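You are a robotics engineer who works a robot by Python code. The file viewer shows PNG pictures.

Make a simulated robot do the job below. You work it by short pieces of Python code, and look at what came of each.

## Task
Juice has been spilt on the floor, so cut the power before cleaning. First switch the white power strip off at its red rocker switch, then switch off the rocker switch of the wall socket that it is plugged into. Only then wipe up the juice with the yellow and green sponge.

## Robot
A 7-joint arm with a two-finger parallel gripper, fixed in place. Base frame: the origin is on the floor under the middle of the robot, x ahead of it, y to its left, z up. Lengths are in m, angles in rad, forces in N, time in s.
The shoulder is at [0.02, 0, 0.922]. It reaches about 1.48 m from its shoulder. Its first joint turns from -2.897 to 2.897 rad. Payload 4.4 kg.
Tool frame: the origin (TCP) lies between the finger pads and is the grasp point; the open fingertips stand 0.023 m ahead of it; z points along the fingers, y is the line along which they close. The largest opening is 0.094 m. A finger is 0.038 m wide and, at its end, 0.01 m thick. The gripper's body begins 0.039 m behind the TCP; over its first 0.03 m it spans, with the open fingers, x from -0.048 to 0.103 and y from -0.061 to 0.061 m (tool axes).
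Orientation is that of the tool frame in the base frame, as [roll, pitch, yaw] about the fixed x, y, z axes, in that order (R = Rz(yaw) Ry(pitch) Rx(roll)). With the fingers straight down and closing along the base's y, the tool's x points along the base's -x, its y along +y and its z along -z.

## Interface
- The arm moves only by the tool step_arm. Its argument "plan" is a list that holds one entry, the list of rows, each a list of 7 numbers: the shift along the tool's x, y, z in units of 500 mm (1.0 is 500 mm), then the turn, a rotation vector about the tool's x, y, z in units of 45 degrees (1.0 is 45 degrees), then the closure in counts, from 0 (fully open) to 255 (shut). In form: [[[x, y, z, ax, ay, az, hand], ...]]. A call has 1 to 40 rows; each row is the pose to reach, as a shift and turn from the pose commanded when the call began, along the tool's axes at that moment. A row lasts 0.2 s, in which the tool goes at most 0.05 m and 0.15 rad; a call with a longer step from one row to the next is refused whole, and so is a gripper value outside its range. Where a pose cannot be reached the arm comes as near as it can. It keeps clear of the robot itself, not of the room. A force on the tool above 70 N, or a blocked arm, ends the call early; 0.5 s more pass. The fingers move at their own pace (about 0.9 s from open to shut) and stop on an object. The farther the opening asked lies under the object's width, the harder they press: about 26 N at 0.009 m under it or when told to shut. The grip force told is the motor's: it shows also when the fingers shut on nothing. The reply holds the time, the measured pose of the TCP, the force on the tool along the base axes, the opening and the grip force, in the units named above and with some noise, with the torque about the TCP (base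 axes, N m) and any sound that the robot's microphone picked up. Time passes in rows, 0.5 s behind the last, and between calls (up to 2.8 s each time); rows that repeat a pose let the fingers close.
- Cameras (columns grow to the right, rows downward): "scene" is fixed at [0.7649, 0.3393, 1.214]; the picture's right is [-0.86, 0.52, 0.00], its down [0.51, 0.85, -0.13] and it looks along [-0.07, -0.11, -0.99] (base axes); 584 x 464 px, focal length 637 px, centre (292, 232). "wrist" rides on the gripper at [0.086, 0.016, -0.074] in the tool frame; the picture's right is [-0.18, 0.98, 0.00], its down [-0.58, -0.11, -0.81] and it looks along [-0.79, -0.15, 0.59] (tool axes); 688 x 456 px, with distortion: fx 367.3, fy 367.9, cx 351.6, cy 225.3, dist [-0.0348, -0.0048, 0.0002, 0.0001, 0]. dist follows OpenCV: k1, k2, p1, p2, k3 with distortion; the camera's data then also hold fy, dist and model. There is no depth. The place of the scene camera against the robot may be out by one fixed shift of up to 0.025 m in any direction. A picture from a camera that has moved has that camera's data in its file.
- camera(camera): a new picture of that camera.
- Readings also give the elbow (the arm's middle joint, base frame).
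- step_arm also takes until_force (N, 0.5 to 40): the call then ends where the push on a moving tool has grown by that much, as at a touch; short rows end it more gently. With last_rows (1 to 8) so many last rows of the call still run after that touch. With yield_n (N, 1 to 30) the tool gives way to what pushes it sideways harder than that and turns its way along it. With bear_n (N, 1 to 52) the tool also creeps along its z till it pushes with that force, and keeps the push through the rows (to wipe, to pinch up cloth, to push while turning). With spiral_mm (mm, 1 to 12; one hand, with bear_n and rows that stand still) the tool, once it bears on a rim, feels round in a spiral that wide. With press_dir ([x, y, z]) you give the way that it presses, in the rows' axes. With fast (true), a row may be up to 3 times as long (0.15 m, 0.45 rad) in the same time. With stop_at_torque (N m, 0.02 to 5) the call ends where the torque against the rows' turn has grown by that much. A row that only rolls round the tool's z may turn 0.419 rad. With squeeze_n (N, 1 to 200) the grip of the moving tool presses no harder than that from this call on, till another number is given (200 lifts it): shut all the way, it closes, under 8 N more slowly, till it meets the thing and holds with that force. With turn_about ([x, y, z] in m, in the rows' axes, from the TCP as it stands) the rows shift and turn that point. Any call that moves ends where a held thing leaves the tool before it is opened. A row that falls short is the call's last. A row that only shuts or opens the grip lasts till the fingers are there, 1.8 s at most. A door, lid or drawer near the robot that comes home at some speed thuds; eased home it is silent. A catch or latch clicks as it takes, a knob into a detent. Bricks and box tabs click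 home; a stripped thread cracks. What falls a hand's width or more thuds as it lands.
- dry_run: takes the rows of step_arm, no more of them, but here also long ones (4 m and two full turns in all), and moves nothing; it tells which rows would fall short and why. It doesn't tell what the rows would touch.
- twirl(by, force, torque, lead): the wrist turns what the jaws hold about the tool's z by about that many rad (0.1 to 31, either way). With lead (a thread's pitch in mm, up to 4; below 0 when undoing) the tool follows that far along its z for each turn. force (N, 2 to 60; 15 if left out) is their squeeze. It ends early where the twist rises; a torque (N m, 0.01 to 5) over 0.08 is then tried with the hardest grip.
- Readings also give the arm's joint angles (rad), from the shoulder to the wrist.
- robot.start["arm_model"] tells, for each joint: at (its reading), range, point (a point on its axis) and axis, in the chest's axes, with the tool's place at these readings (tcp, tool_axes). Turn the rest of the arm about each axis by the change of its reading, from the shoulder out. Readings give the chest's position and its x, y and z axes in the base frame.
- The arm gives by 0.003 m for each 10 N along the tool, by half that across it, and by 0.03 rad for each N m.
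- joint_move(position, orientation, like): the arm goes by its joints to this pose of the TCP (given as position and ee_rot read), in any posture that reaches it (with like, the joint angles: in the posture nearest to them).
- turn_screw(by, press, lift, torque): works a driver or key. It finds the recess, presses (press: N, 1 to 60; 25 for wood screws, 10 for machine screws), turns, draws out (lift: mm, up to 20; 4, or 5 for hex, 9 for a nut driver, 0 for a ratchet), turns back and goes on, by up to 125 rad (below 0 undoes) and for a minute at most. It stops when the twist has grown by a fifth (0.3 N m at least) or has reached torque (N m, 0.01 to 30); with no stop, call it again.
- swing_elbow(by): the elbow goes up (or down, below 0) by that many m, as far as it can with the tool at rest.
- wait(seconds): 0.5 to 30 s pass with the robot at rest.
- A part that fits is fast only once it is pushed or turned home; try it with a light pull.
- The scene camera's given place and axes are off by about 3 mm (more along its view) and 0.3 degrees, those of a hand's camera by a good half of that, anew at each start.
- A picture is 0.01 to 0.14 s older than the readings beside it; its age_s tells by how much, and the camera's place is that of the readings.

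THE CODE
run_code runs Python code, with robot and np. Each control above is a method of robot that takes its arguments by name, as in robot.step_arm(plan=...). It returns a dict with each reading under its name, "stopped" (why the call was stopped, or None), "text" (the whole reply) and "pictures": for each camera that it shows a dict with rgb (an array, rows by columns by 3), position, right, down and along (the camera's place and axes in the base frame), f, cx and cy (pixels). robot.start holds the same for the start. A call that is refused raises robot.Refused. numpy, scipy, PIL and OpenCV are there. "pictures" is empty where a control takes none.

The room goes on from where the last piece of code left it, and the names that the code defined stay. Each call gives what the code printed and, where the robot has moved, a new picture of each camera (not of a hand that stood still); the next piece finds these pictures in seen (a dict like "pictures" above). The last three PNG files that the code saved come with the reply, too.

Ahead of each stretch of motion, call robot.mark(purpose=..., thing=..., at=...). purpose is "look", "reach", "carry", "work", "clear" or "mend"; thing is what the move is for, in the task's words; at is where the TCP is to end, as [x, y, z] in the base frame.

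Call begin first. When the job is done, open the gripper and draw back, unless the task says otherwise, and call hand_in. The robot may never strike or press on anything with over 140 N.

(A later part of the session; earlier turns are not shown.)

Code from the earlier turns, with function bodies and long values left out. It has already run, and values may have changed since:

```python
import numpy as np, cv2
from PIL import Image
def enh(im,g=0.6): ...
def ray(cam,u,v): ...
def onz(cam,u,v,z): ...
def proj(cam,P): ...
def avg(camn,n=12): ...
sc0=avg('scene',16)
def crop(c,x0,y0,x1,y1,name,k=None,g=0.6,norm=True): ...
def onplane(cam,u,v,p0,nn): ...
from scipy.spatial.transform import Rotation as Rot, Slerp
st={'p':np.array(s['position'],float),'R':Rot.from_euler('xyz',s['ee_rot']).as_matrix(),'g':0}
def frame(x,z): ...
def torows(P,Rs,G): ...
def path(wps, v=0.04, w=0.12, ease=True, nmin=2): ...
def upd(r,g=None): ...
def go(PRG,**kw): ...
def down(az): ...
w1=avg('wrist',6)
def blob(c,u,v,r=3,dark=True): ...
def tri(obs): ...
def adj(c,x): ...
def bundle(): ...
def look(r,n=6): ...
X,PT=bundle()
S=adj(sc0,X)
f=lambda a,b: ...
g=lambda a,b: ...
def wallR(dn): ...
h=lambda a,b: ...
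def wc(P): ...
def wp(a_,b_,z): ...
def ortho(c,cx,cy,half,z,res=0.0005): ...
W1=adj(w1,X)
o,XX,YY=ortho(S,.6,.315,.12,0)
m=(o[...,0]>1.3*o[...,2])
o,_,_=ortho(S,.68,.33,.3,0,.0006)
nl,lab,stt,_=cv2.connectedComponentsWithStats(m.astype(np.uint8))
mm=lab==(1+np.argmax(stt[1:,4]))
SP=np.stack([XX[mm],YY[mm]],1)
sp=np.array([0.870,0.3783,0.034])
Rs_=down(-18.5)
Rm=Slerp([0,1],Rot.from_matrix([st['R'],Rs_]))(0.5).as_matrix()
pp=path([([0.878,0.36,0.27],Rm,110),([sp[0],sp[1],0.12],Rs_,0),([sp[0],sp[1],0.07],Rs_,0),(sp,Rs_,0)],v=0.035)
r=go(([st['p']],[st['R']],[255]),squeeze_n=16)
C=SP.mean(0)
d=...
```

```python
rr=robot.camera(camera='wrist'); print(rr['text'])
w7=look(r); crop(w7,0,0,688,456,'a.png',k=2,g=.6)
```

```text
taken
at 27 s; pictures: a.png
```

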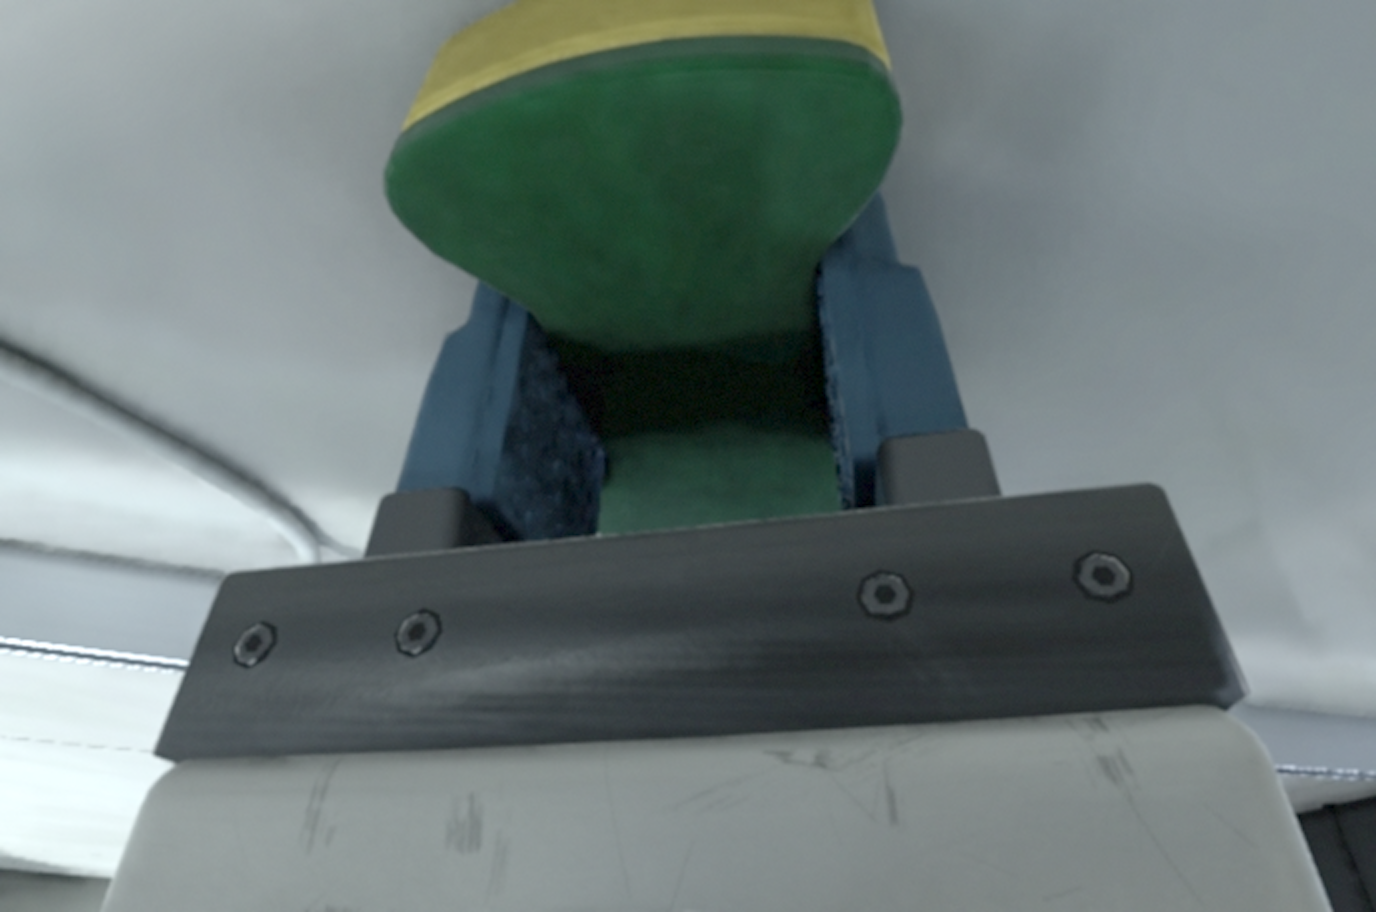

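```python
U=-Rs_[:,0]; V=Rs_[:,1]
def fp(u,v,z): 
    p=np.r_[C,0]+U*u+V*v; p[2]=z; return p
G=147; st['g']=G
e=fp(.024,.085,.0345)
robot.mark(purpose="carry",thing="yellow and green sponge",at=e.tolist())
pp=path([(sp+[-.02,0.002,.045],Rs_,G),((sp+e)/2+[0,0,.065],Rs_,G),(e+[.02,-.002,.035],Rs_,G),(e,Rs_,G)],v=0.035)
print(pp[0])
r=go(pp); w8=look(r); crop(w8,0,0,688,456,'a.png',k=2,g=.6)
```

```text
[[0.8663 0.3788 0.0461]
 [0.857  0.3798 0.069 ]
 [0.8347 0.3812 0.0904]
 [0.8019 0.3825 0.099 ]
 [0.764  0.3838 0.0994]
 [0.7265 0.3851 0.0958]
 [0.6934 0.3863 0.0861]
 [0.6683 0.3878 0.0665]
 [0.6559 0.389  0.0456]
 [0.6507 0.3896 0.0345]]
time: 29.6
position: [0.6533, 0.3889, 0.0351]
ee_rot: [3.141, 0.002, 2.82]
contact_force: [-0.6, 0.6, 0.0]
ft_torque: [0.02, 0.0, -0.02]
opening: 0.043
finger_force: 9.3
joint angles: [-0.552, 1.145, 1.166, 0.553, -0.007, 0.278, 0.88]
elbow: [0.4662, 0.2752, 0.7969]
joints allow a turn about the tool's z of: [2.094, -3.84]
chest position: [0.0004, 0.0003, 0.9227]
chest axes: [[1.0, 0.0, 0.0], [0.0, 1.0, 0.0], [0.0, 0.0, 1.0]]
at 30 s; pictures: scene, wrist, a.png
```

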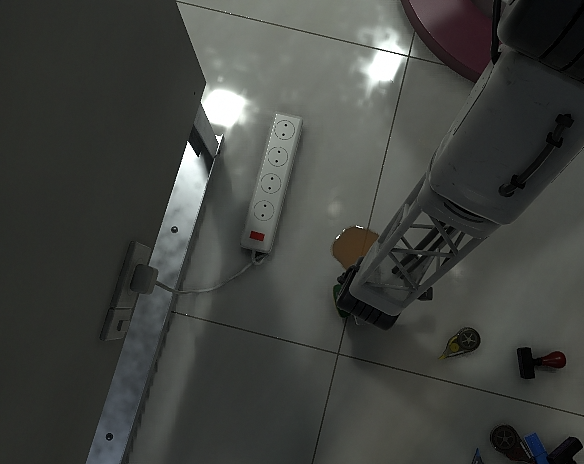

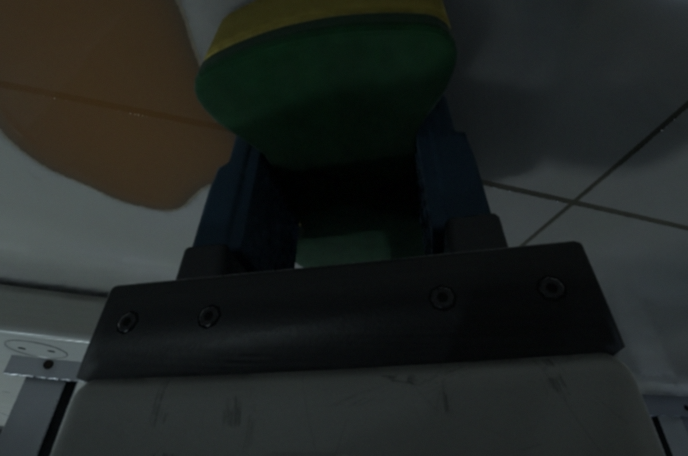

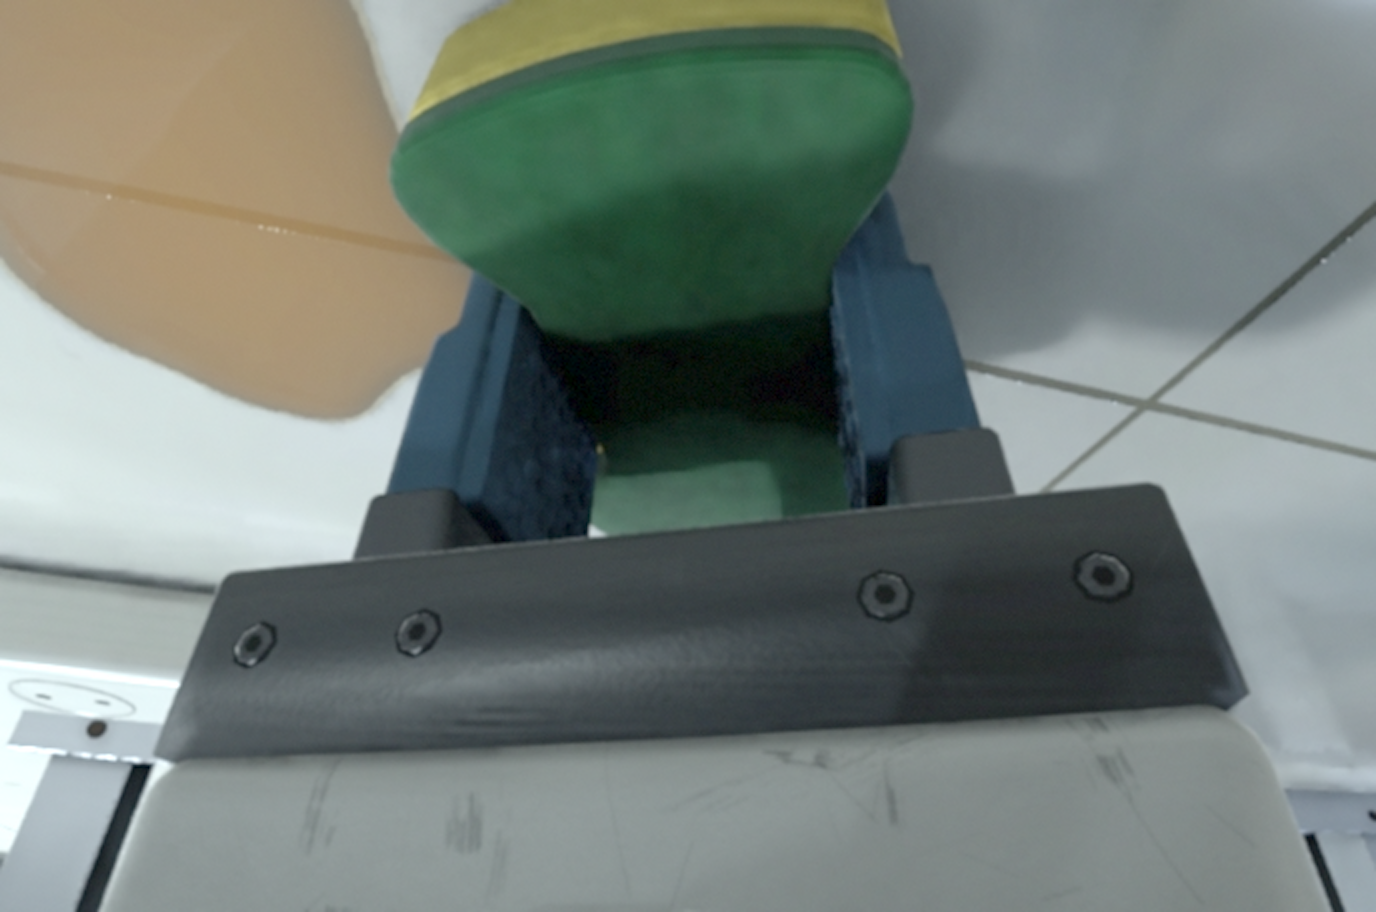

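```python
z0=st['p'][2]
vs=[.085,.084,.080]+list(np.linspace(.072,-.072,17))
P=[fp(.024,v_,z0) for v_ in vs]
robot.mark(purpose="work",thing="juice on the floor",at=P[-1].tolist())
r=go((P,[Rs_]*len(P),[G]*len(P)),bear_n=4)
w9=look(r); crop(w9,0,0,688,456,'a.png',k=2,g=.6)
```

```text
time: 34.0
position: [0.6028, 0.2405, 0.0321]
ee_rot: [3.14, 0.002, 2.82]
contact_force: [0.4, 2.6, 3.3]
ft_torque: [0.07, 0.02, 0.02]
opening: 0.0429
finger_force: 9.0
joint angles: [-0.391, 1.049, 1.286, 0.681, 0.003, 0.124, 0.709]
elbow: [0.4849, 0.1914, 0.823]
joints allow a turn about the tool's z of: [2.269, -6.283]
chest position: [0.0004, 0.0003, 0.9227]
chest axes: [[1.0, 0.0001, 0.0], [-0.0001, 1.0, 0.0], [0.0, 0.0, 1.0]]
at 34 s; pictures: scene, wrist, a.png
```

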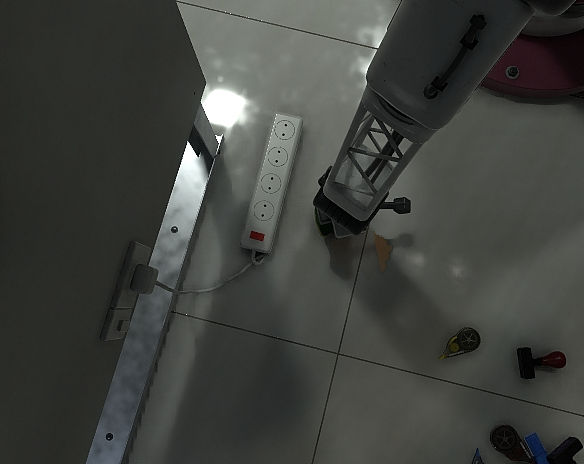

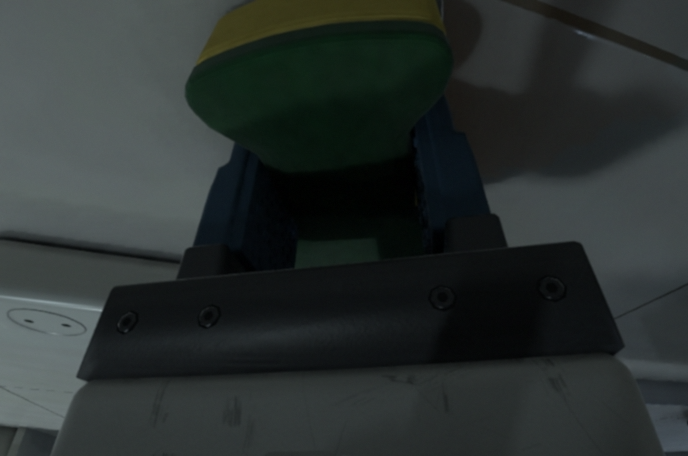

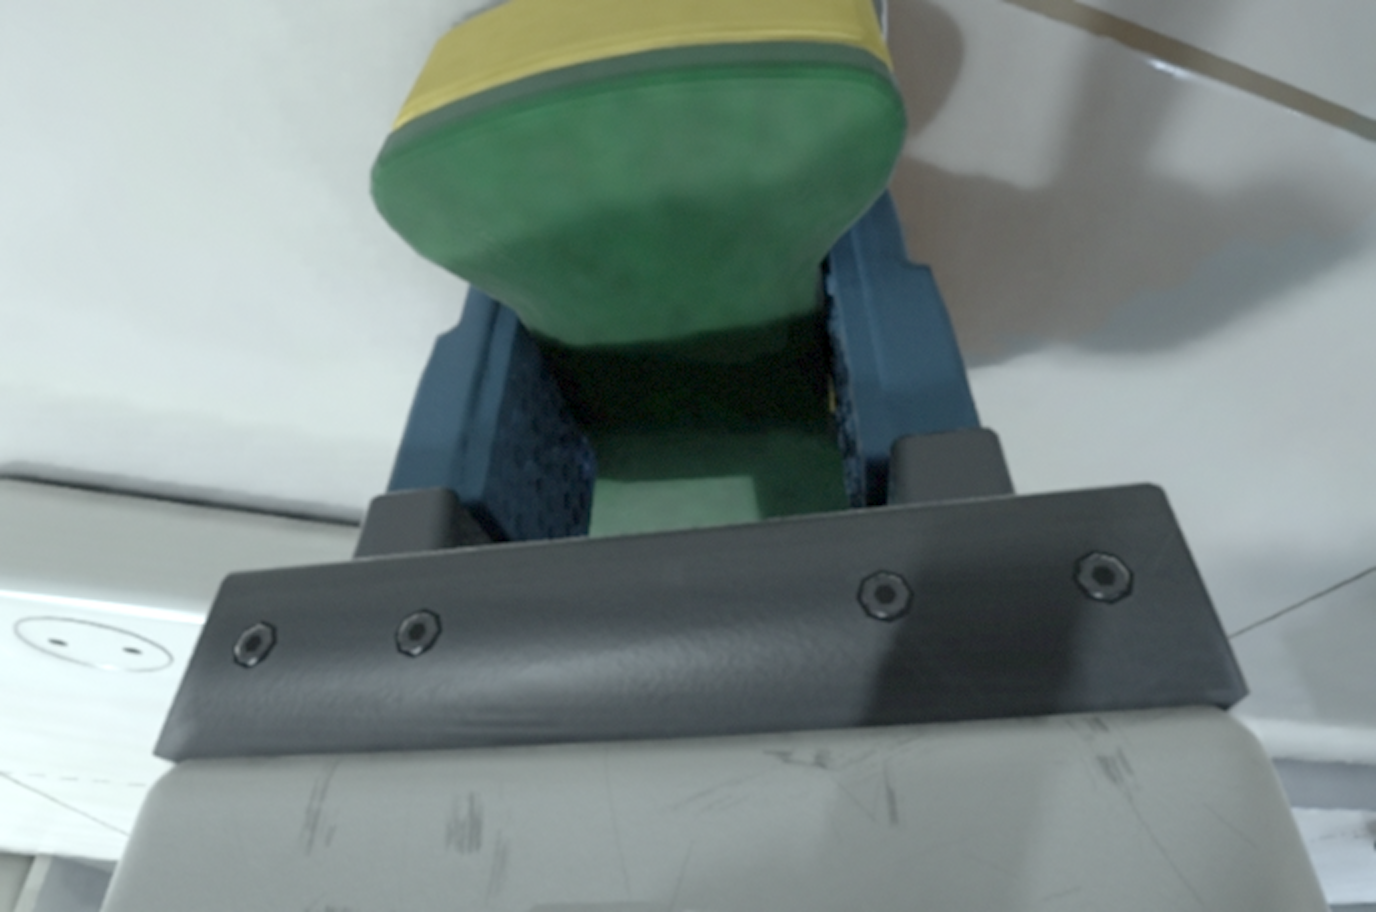

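```python
def poly(uv,step):
    uv=np.array(uv,float); d=np.r_[0,np.cumsum(np.linalg.norm(np.diff(uv,axis=0),axis=1))]
    k=int(np.ceil(d[-1]/step)); q_=np.linspace(0,d[-1],k+1)[1:]
    return np.stack([np.interp(q_,d,uv[:,0]),np.interp(q_,d,uv[:,1])],1)
cur=(.024,-.072)
def wipe(uv,step=.01,F=4):
    global cur
    zz=st['p'][2]; st['p']=fp(*cur,zz); st['R']=Rs_
    Q=poly([cur]+uv,step); print(len(Q)); P=[fp(a_,b_,zz) for a_,b_ in Q]
    robot.mark(purpose="work",thing="juice on the floor",at=P[-1].tolist())
    r=go((P,[Rs_]*len(P),[G]*len(P)),bear_n=F); cur=tuple(Q[-1]); return r
r=wipe([(-.014,-.072),(-.026,-.058),(-.026,.058),(-.014,.070),(.010,.070),(.022,.058),(.022,-.078)],step=.0095,F=4.5)
w10=look(r); sc10=avg('scene',12); crop(w10,0,0,688,456,'a.png',k=2,g=.6); crop(sc10,290,190,430,320,'b.png',g=.7)
```

```text
39
time: 42.2
position: [0.5987, 0.235, 0.0304]
ee_rot: [3.14, 0.002, 2.82]
contact_force: [1.4, 2.5, 4.1]
ft_torque: [0.09, -0.03, -0.02]
opening: 0.0429
finger_force: 9.2
joint angles: [-0.384, 1.061, 1.248, 0.73, 0.003, 0.101, 0.703]
elbow: [0.4954, 0.194, 0.8254]
joints allow a turn about the tool's z of: [5.061, -6.283]
chest position: [0.0004, 0.0003, 0.9227]
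chest axes: [[1.0, 0.0001, 0.0], [-0.0001, 1.0, 0.0], [0.0, 0.0, 1.0]]
at 42 s; pictures: scene, wrist, a.png, b.png
```

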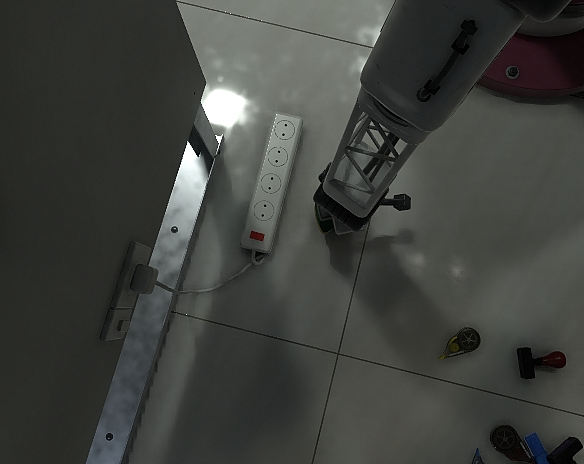

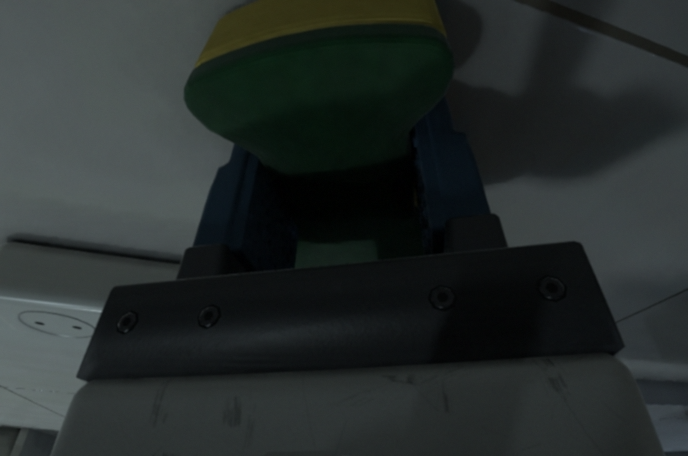

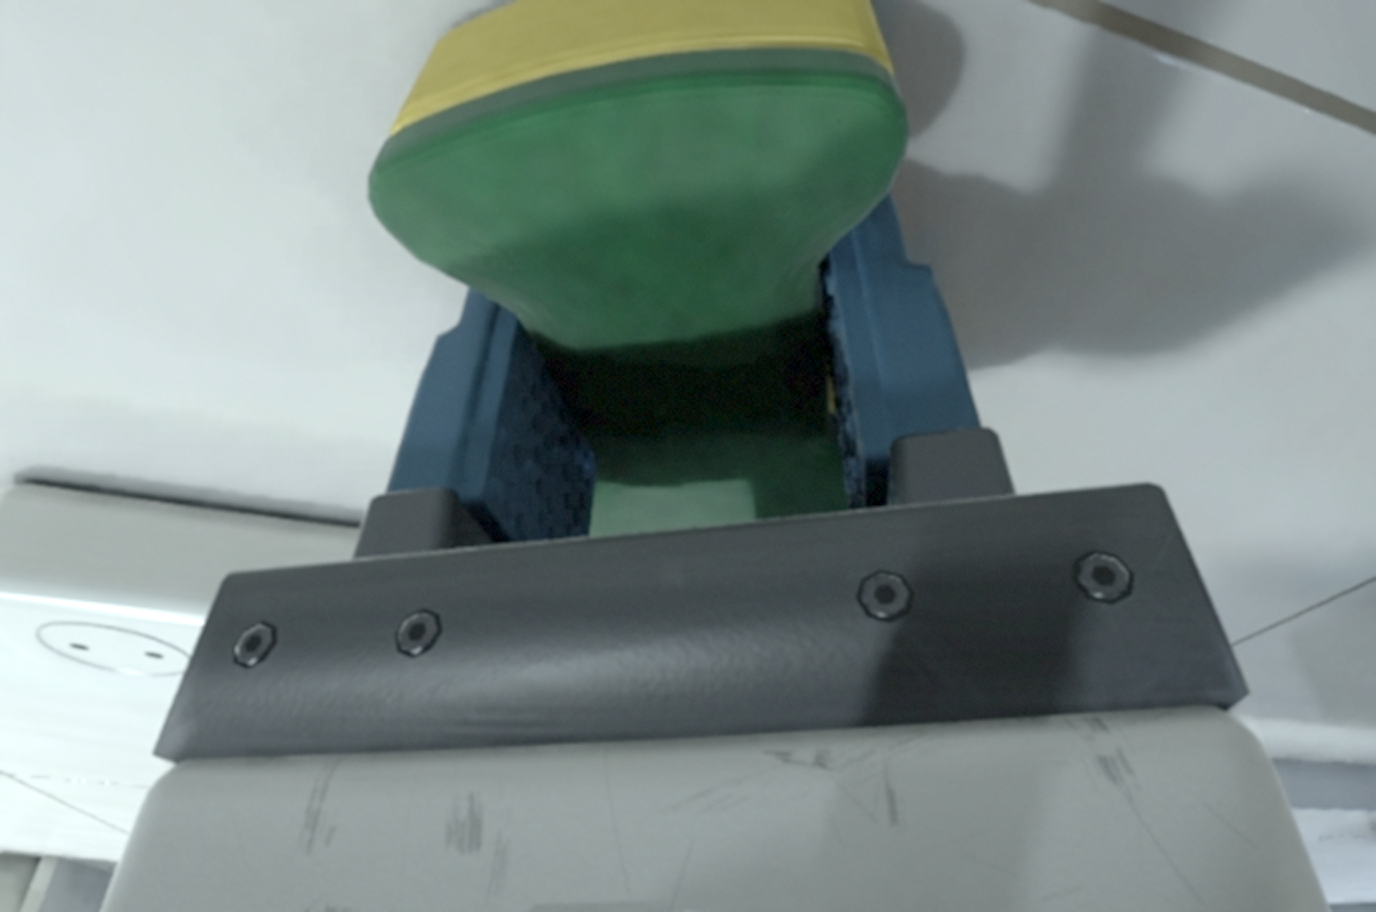

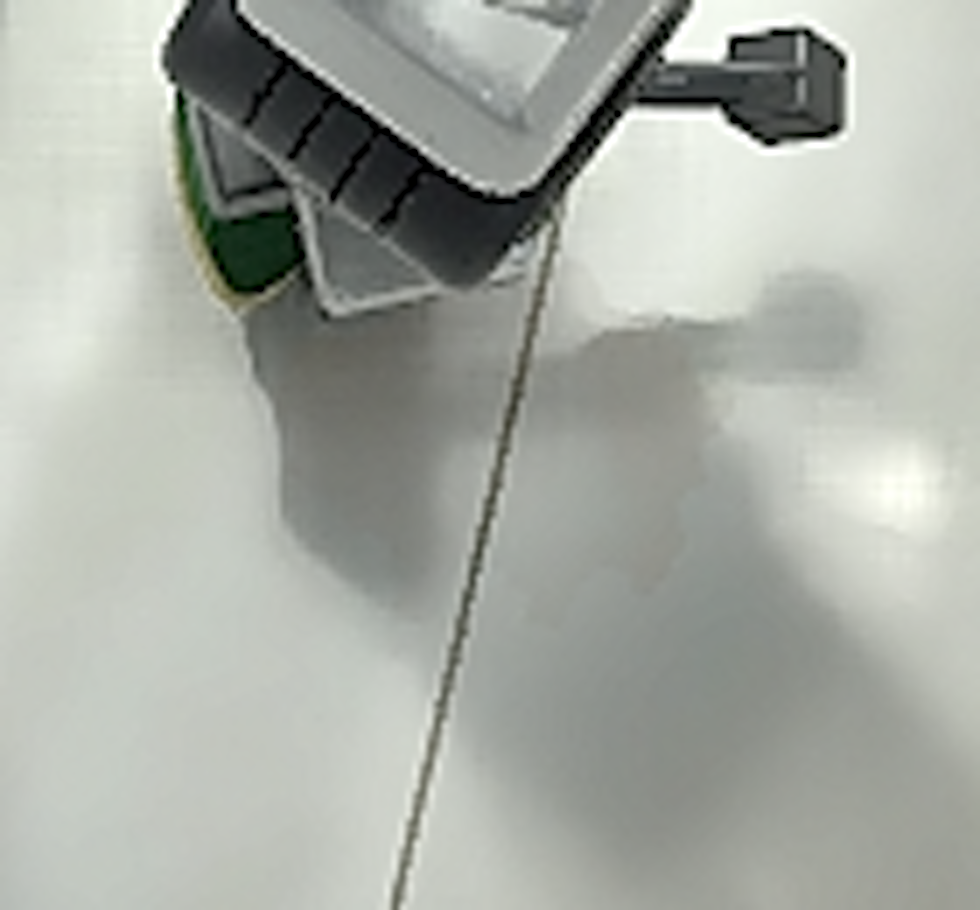

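```python
def film(c,name,lo=-.03,hi=.06):
    A=adj(c,X); res=.0004; us=np.arange(-.16,.16,res); UU,VV=np.meshgrid(us,-us)
    Q=np.r_[C,0]+UU.reshape(-1,1)*U+VV.reshape(-1,1)*V; uv=proj(A,Q); k=len(us)
    im_=cv2.GaussianBlur(c['rgb'].astype(np.float32),(0,0),1.2)
    o=cv2.remap(im_,uv[0].reshape(k,k).astype(np.float32),uv[1].reshape(k,k).astype(np.float32),cv2.INTER_LINEAR)+1e-3
    ch=o[...,0]/o[...,1]-1; ch-=np.median(ch[(np.hypot(UU,VV)>.12)])
    vis=cv2.applyColorMap((255*np.clip((ch-lo)/(hi-lo),0,1)).astype(np.uint8),cv2.COLORMAP_JET)
    cv2.imwrite(name,np.hstack([vis,enh(o.clip(0,255))[...,::-1]]))
    print(np.round(ch[100:701:50,150:651:50]*100,1))
sc10=avg('scene',24); film(sc10,'a.png'); film(sc0,'b.png')
```

```text
[[  0.7   0.3   0.4   0.4   0.5   0.9   0.5   0.3   0.9   0.2   0. ]
 [  0.6   0.2   0.2  -0.1  -1.3  -0.9  -0.5   0.2   0.3   0.2  -0.1]
 [  0.6  -0.1  -1.   -3.3  -1.5  -1.5  -1.3   1.1   0.2   0.2   0.2]
 [  1.3   0.7  -1.5  -3.2  -2.   -1.5  -1.4  -0.4  -1.4   0.2   0.4]
 [  1.7   1.1  -0.8  -1.   -0.7  -0.8  -0.8  -1.9  -0.1  -0.5  -1.2]
 [  0.3   0.2  -0.6   1.9  -1.5  -0.3   0.2  -0.5  -0.9  -1.2  -0. ]
 [ -0.8  -0.9  -0.7   2.    0.    1.9   0.    1.3   0.3   0.3  -0.5]
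 [ -0.3  -0.8  -0.5   1.2   0.5   0.2   1.4   2.9   0.4  -0.3   0. ]
 [  0.1  -0.1  -0.2  -0.1   0.7  -0.5   0.3  -1.9  -2.5  -0.   -0.2]
 [ -1.3   0.   -0.   -0.5  -2.2  -5.8  -3.7  -2.6 -61.7   0.3   0.1]
 [ -2.2  -6.2  -2.4  -0.5  -1.8  -1.2  -5.1  -1.   -6.4   0.3  -0.1]
 [ -0.3  -0.1   0.2  -1.3  -1.1  -1.5  -0.6  -6.4  -3.5  -0.4  -0.5]
 [ -0.7  -1.5  -1.4  -1.6  -1.   -2.2  -1.5  -0.8  -6.4  -0.5  -0.5]]
[[ 0.2  0.7  0.2  0.5  0.4  0.5 -0.5 -0.  -0.4 -1.1 -1.4]
 [ 0.3  0.2  0.2  0.4  0.1 -0.3 -0.3 -0.4 -1.  -1.5 -1.3]
 [ 0.5  0.   0.  -1.3  0.2  0.2  0.1 -0.1 -0.4 -1.1 -1.8]
 [ 1.4  0.9  0.  -0.9  0.3  0.2  0.5  0.1 -1.7 -0.7 -0.8]
 [ 1.7  1.1  0.6  6.5 18.   4.9  7.3 -0.8 -0.3 -0.8 -1.6]
 [ 0.7  0.6  0.6 32.6 36.5 35.1 36.  19.2  0.4 -1.2 -0. ]
 [ 0.5  0.5  0.4 35.1 36.4 37.8 36.9 32.8  1.2  0.3 -0.1]
 [ 0.6  0.3  0.2 12.4 35.7 36.6 35.6 32.8  1.1 -0.1 -0.3]
 [ 0.5  0.4  0.8  0.4  7.7 29.9 16.  -0.1 -0.  -0.3 -0.1]
 [ 0.3  0.1  0.2 -0.   0.3  0.1  0.1  0.2 -0.1 -0.2  0.8]
 [ 0.8  0.2  0.3  0.6 -0.2 -0.1  0.2  0.7 -0.1  0.   0.1]
 [ 0.2  0.5  0.3 -0.3 -0.4 -0.2  0.6  0.9 -0.2 -0.5 -0.2]
 [-0.3 -0.   0.2 -0.7 -0.8 -0.4 -0.   0.4 -0.3 -0.1 -0.3]]
at 42 s; pictures: a.png, b.png
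```

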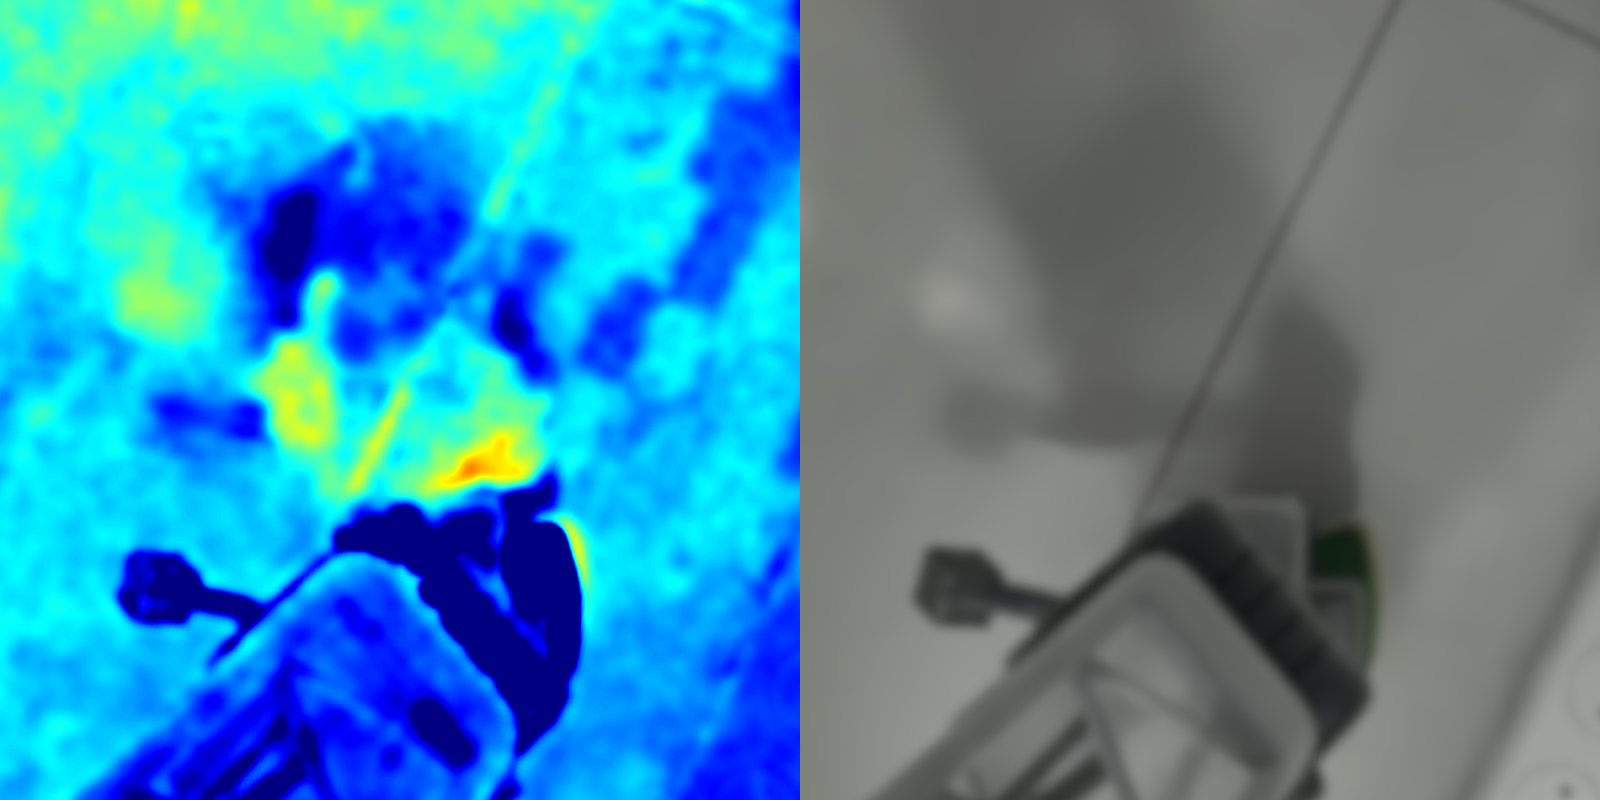

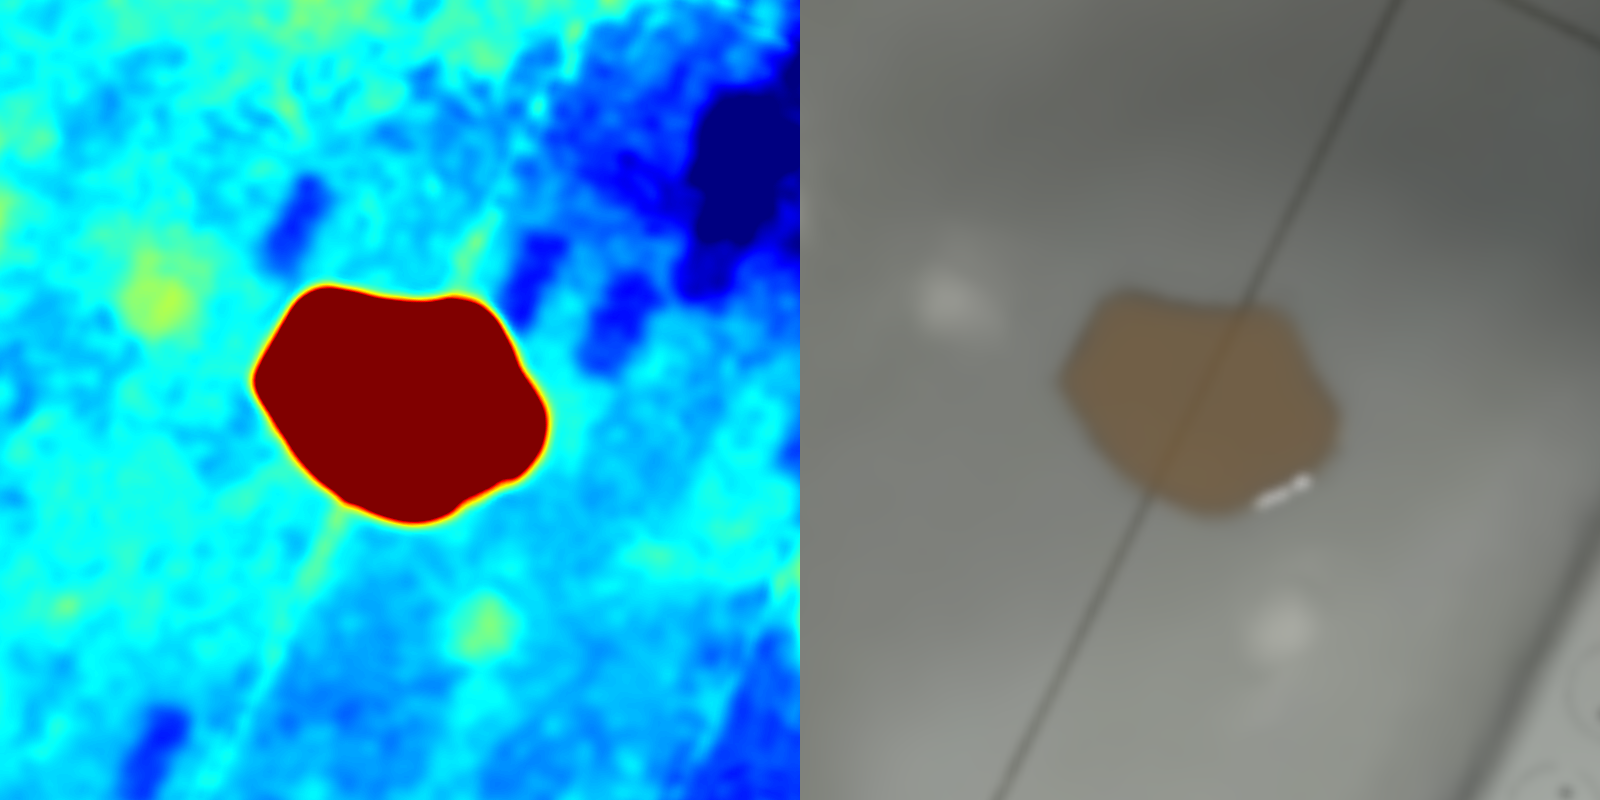

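```python
r=wipe([(-.014,-.074),(-.026,-.060),(-.026,.060),(-.014,.072),(.010,.070),(.022,.058),(.022,-.078)],step=.0095,F=4.5)
w11=look(r); sc11=avg('scene',24); crop(w11,0,0,688,456,'a.png',k=2,g=.6); crop(sc11,290,190,430,320,'b.png',g=.7); film(sc11,'c.png')
```

```text
39
time: 50.5
position: [0.599, 0.2351, 0.0301]
ee_rot: [3.14, 0.002, 2.82]
contact_force: [0.5, 3.3, 6.1]
ft_torque: [0.09, -0.02, 0.0]
opening: 0.0429
finger_force: 9.3
joint angles: [-0.386, 1.075, 1.21, 0.768, -0.002, 0.086, 0.707]
elbow: [0.5009, 0.1961, 0.8282]
joints allow a turn about the tool's z of: [5.061, -6.283]
chest position: [0.0004, 0.0003, 0.9227]
chest axes: [[1.0, 0.0, 0.0], [0.0, 1.0, 0.0], [0.0, 0.0, 1.0]]
[[  0.8   0.7   0.4   0.3   0.3   0.5   0.3   0.3   0.7   0.3  -0.3]
 [  0.9  -0.1  -0.    0.1  -0.5  -1.1  -0.3   0.1   0.3   0.4  -0.2]
 [  0.8   0.2  -1.1  -3.5  -0.9  -1.8  -1.4   0.7   0.3   0.2   0.3]
 [  1.3   0.8  -1.7  -3.3  -2.1  -1.6  -1.1  -0.5  -1.3   0.3   0.5]
 [  1.7   1.1  -0.8  -2.6  -1.5  -1.8  -1.3  -2.2  -0.1  -0.5  -1.3]
 [  0.3   0.5  -0.7  -0.8  -2.4  -1.3  -1.2  -2.5  -0.6  -1.3   0.1]
 [ -0.8  -1.2  -0.8  -0.8  -1.3  -1.2  -1.4  -1.5  -1.2   0.2  -0.3]
 [ -0.2  -0.7  -0.5  -0.1  -0.2  -0.6  -1.2  -1.1  -0.3  -0.5   0. ]
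 [  0.1   0.1  -0.3   0.1   0.8  -2.   -1.4  -2.6  -2.5  -0.3  -0.3]
 [ -0.2  -0.   -0.1  -0.4  -2.4  -8.8  -2.6  -3.2 -64.7  -0.1   0.3]
 [ -2.1  -7.1  -2.2  -0.4  -2.3  -1.1  -5.8  -1.3  -5.8   0.5  -0.1]
 [ -0.1  -0.   -0.6  -1.1  -1.2  -1.2  -0.3  -6.   -3.9  -0.4  -0.3]
 [ -0.4  -1.2  -1.6  -1.2  -0.9  -1.7  -1.   -0.7  -5.5  -0.6  -0.6]]
at 51 s; pictures: scene, wrist, a.png, b.png, c.png
```

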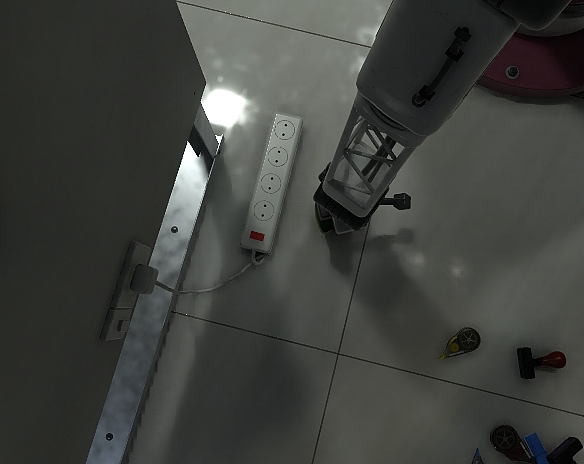

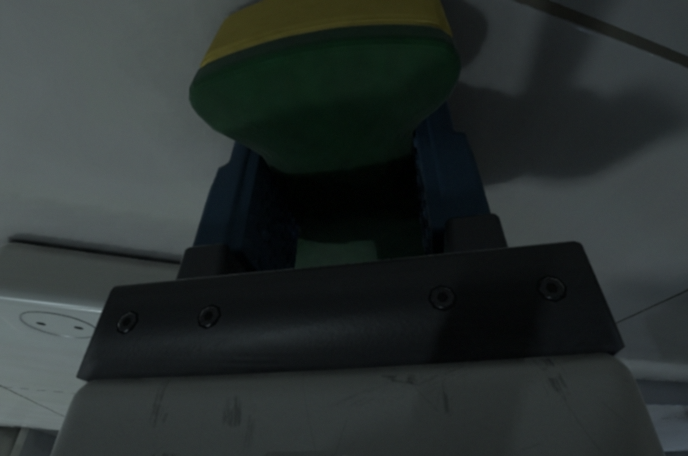

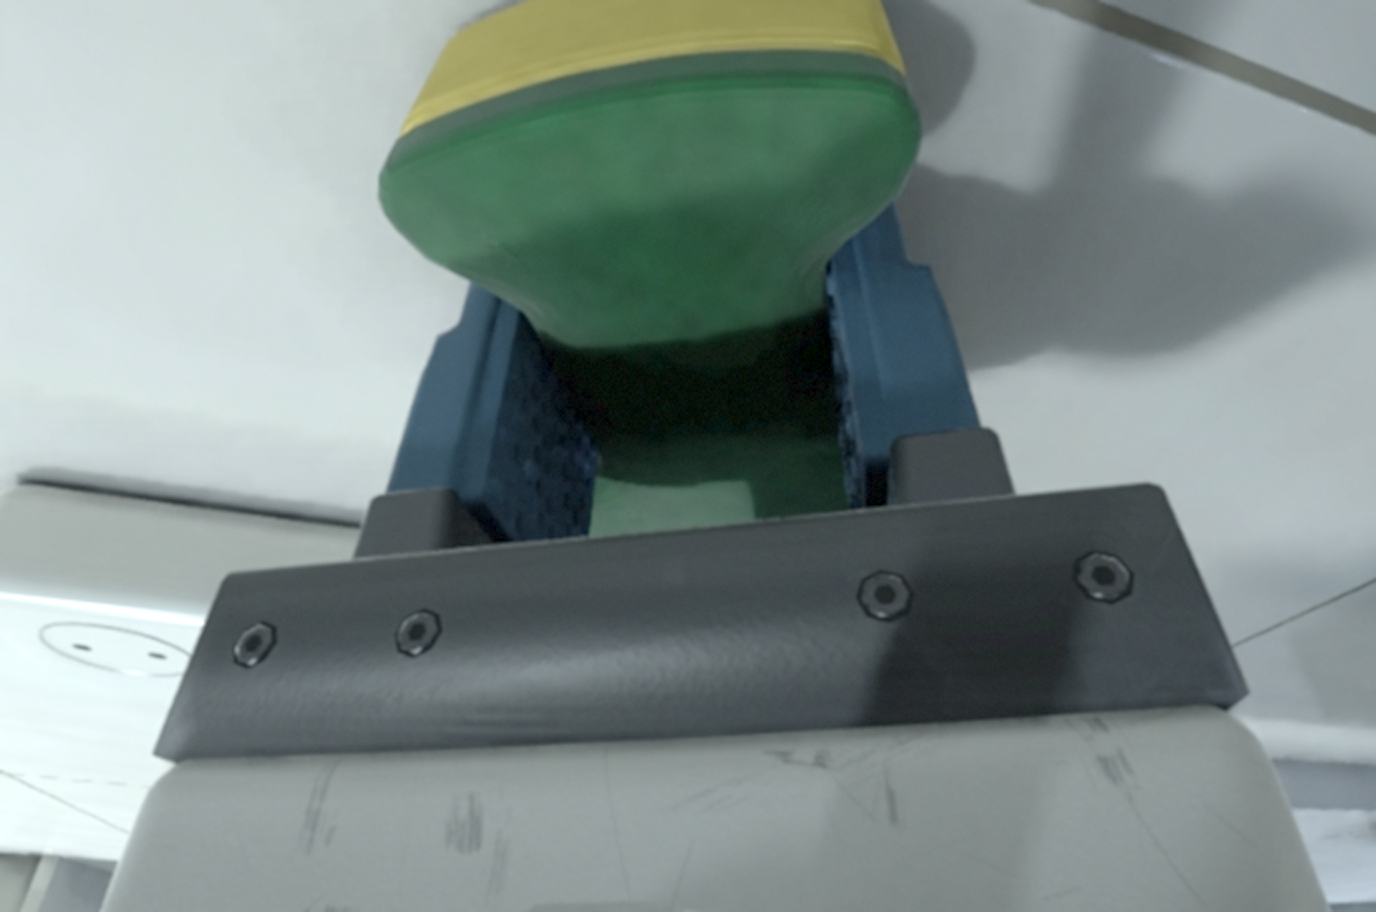

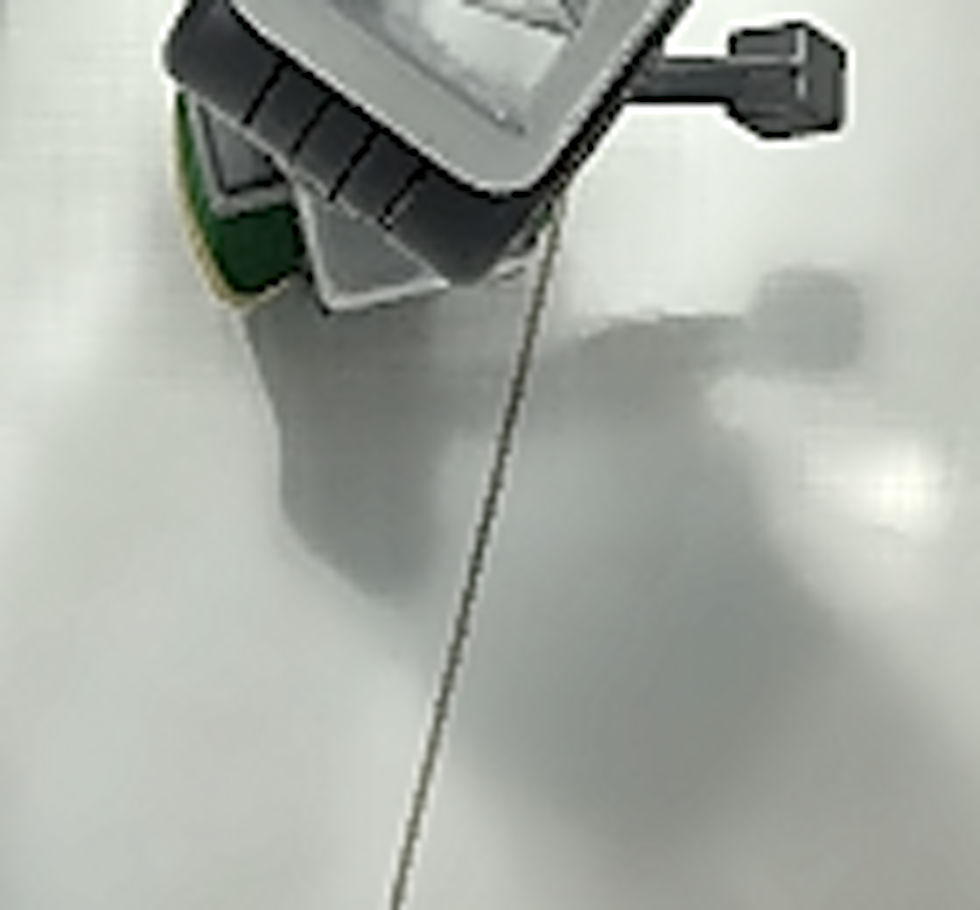

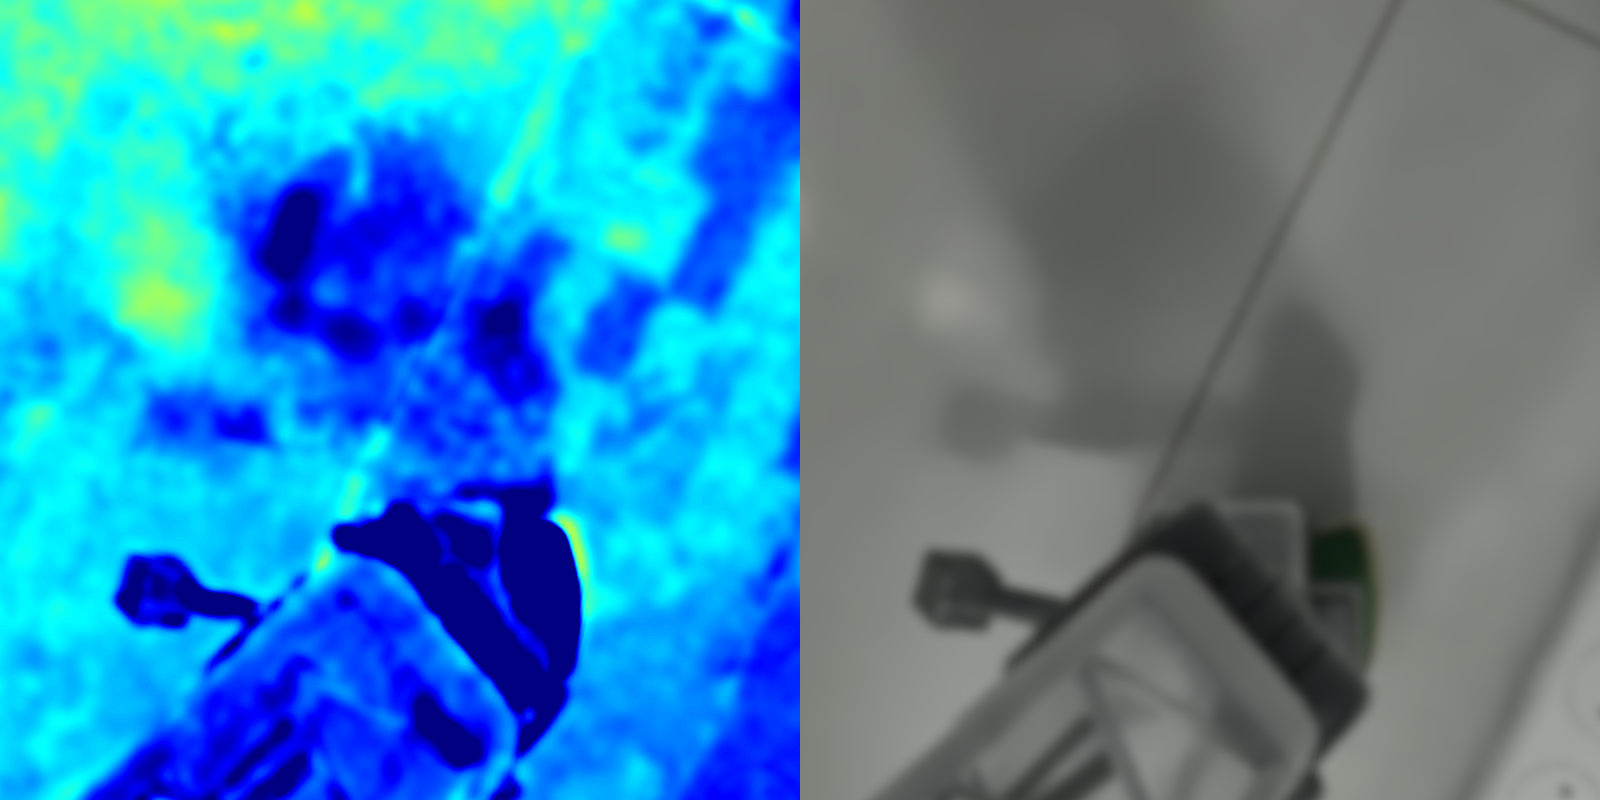

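```python
r=wipe([(-.010,-.074),(-.022,-.060),(-.022,.066),(-.012,.085)],step=.0095,F=4.5)
w12=look(r,12); sc12=avg('scene',24); crop(w12,0,0,688,456,'a.png',k=2,g=.6); crop(sc12,290,170,430,300,'b.png',g=.7); film(sc12,'c.png')
```

```text
21
time: 55.2
position: [0.6174, 0.3981, 0.0305]
ee_rot: [-3.139, 0.0, 2.819]
contact_force: [-1.4, -1.6, 5.2]
ft_torque: [-0.07, 0.05, -0.05]
opening: 0.0427
finger_force: 9.2
joint angles: [-0.588, 1.159, 1.086, 0.691, -0.01, 0.209, 0.922]
elbow: [0.4716, 0.2999, 0.8076]
joints allow a turn about the tool's z of: [2.094, -3.84]
chest position: [0.0004, 0.0003, 0.9227]
chest axes: [[1.0, 0.0001, 0.0], [-0.0001, 1.0, 0.0], [0.0, 0.0, 1.0]]
[[ -1.9  -1.2  -0.4  -8.6  -5.3  -1.4  -3.1   0.5   1.    0.   -0.2]
 [ -0.9  -1.8  -2.7  -1.8  -5.2  -5.6 -17.6   1.3   0.6   0.4  -0. ]
 [ -1.7  -1.5  -1.2  -4.4  -1.4  -2.6  -1.6   2.5   0.5   0.4   0.7]
 [ -1.   -0.7  -1.   -0.4   0.1  -4.8 -38.5   0.9  -1.1   0.6   0.2]
 [ -0.8  -0.7   0.1  -0.6  -1.9  -3.7   1.2  -0.6  -0.   -0.6  -1. ]
 [ -1.2  -0.1  -0.8   0.4  -0.4   0.2   0.5   0.3   0.7  -1.1   0.2]
 [  0.6  -1.8  -0.3   1.    1.    1.4   0.6   0.6   0.5   0.4   0.1]
 [ -1.3   0.6   0.5   1.    1.    0.5   0.5   0.6   0.4  -0.1  -0.2]
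 [  0.7   0.7   0.8   0.6   1.    0.7   0.3   0.   -0.3   0.2  -0.1]
 [  0.6   0.7   0.6  -0.2   0.   -0.3   0.1   0.3   0.1  -0.    0.3]
 [  0.6   0.5   0.8   0.7  -0.2  -0.1   0.3   0.8   0.1   0.3   0.2]
 [  0.4   0.4   0.1  -0.4  -0.   -0.2   0.6   0.8   0.2   0.2  -0. ]
 [  0.1   0.5   0.1  -0.7  -0.4  -0.4   0.1   0.5  -0.   -0.3  -0.2]]
at 55 s; pictures: scene, wrist, a.png, b.png, c.png
```

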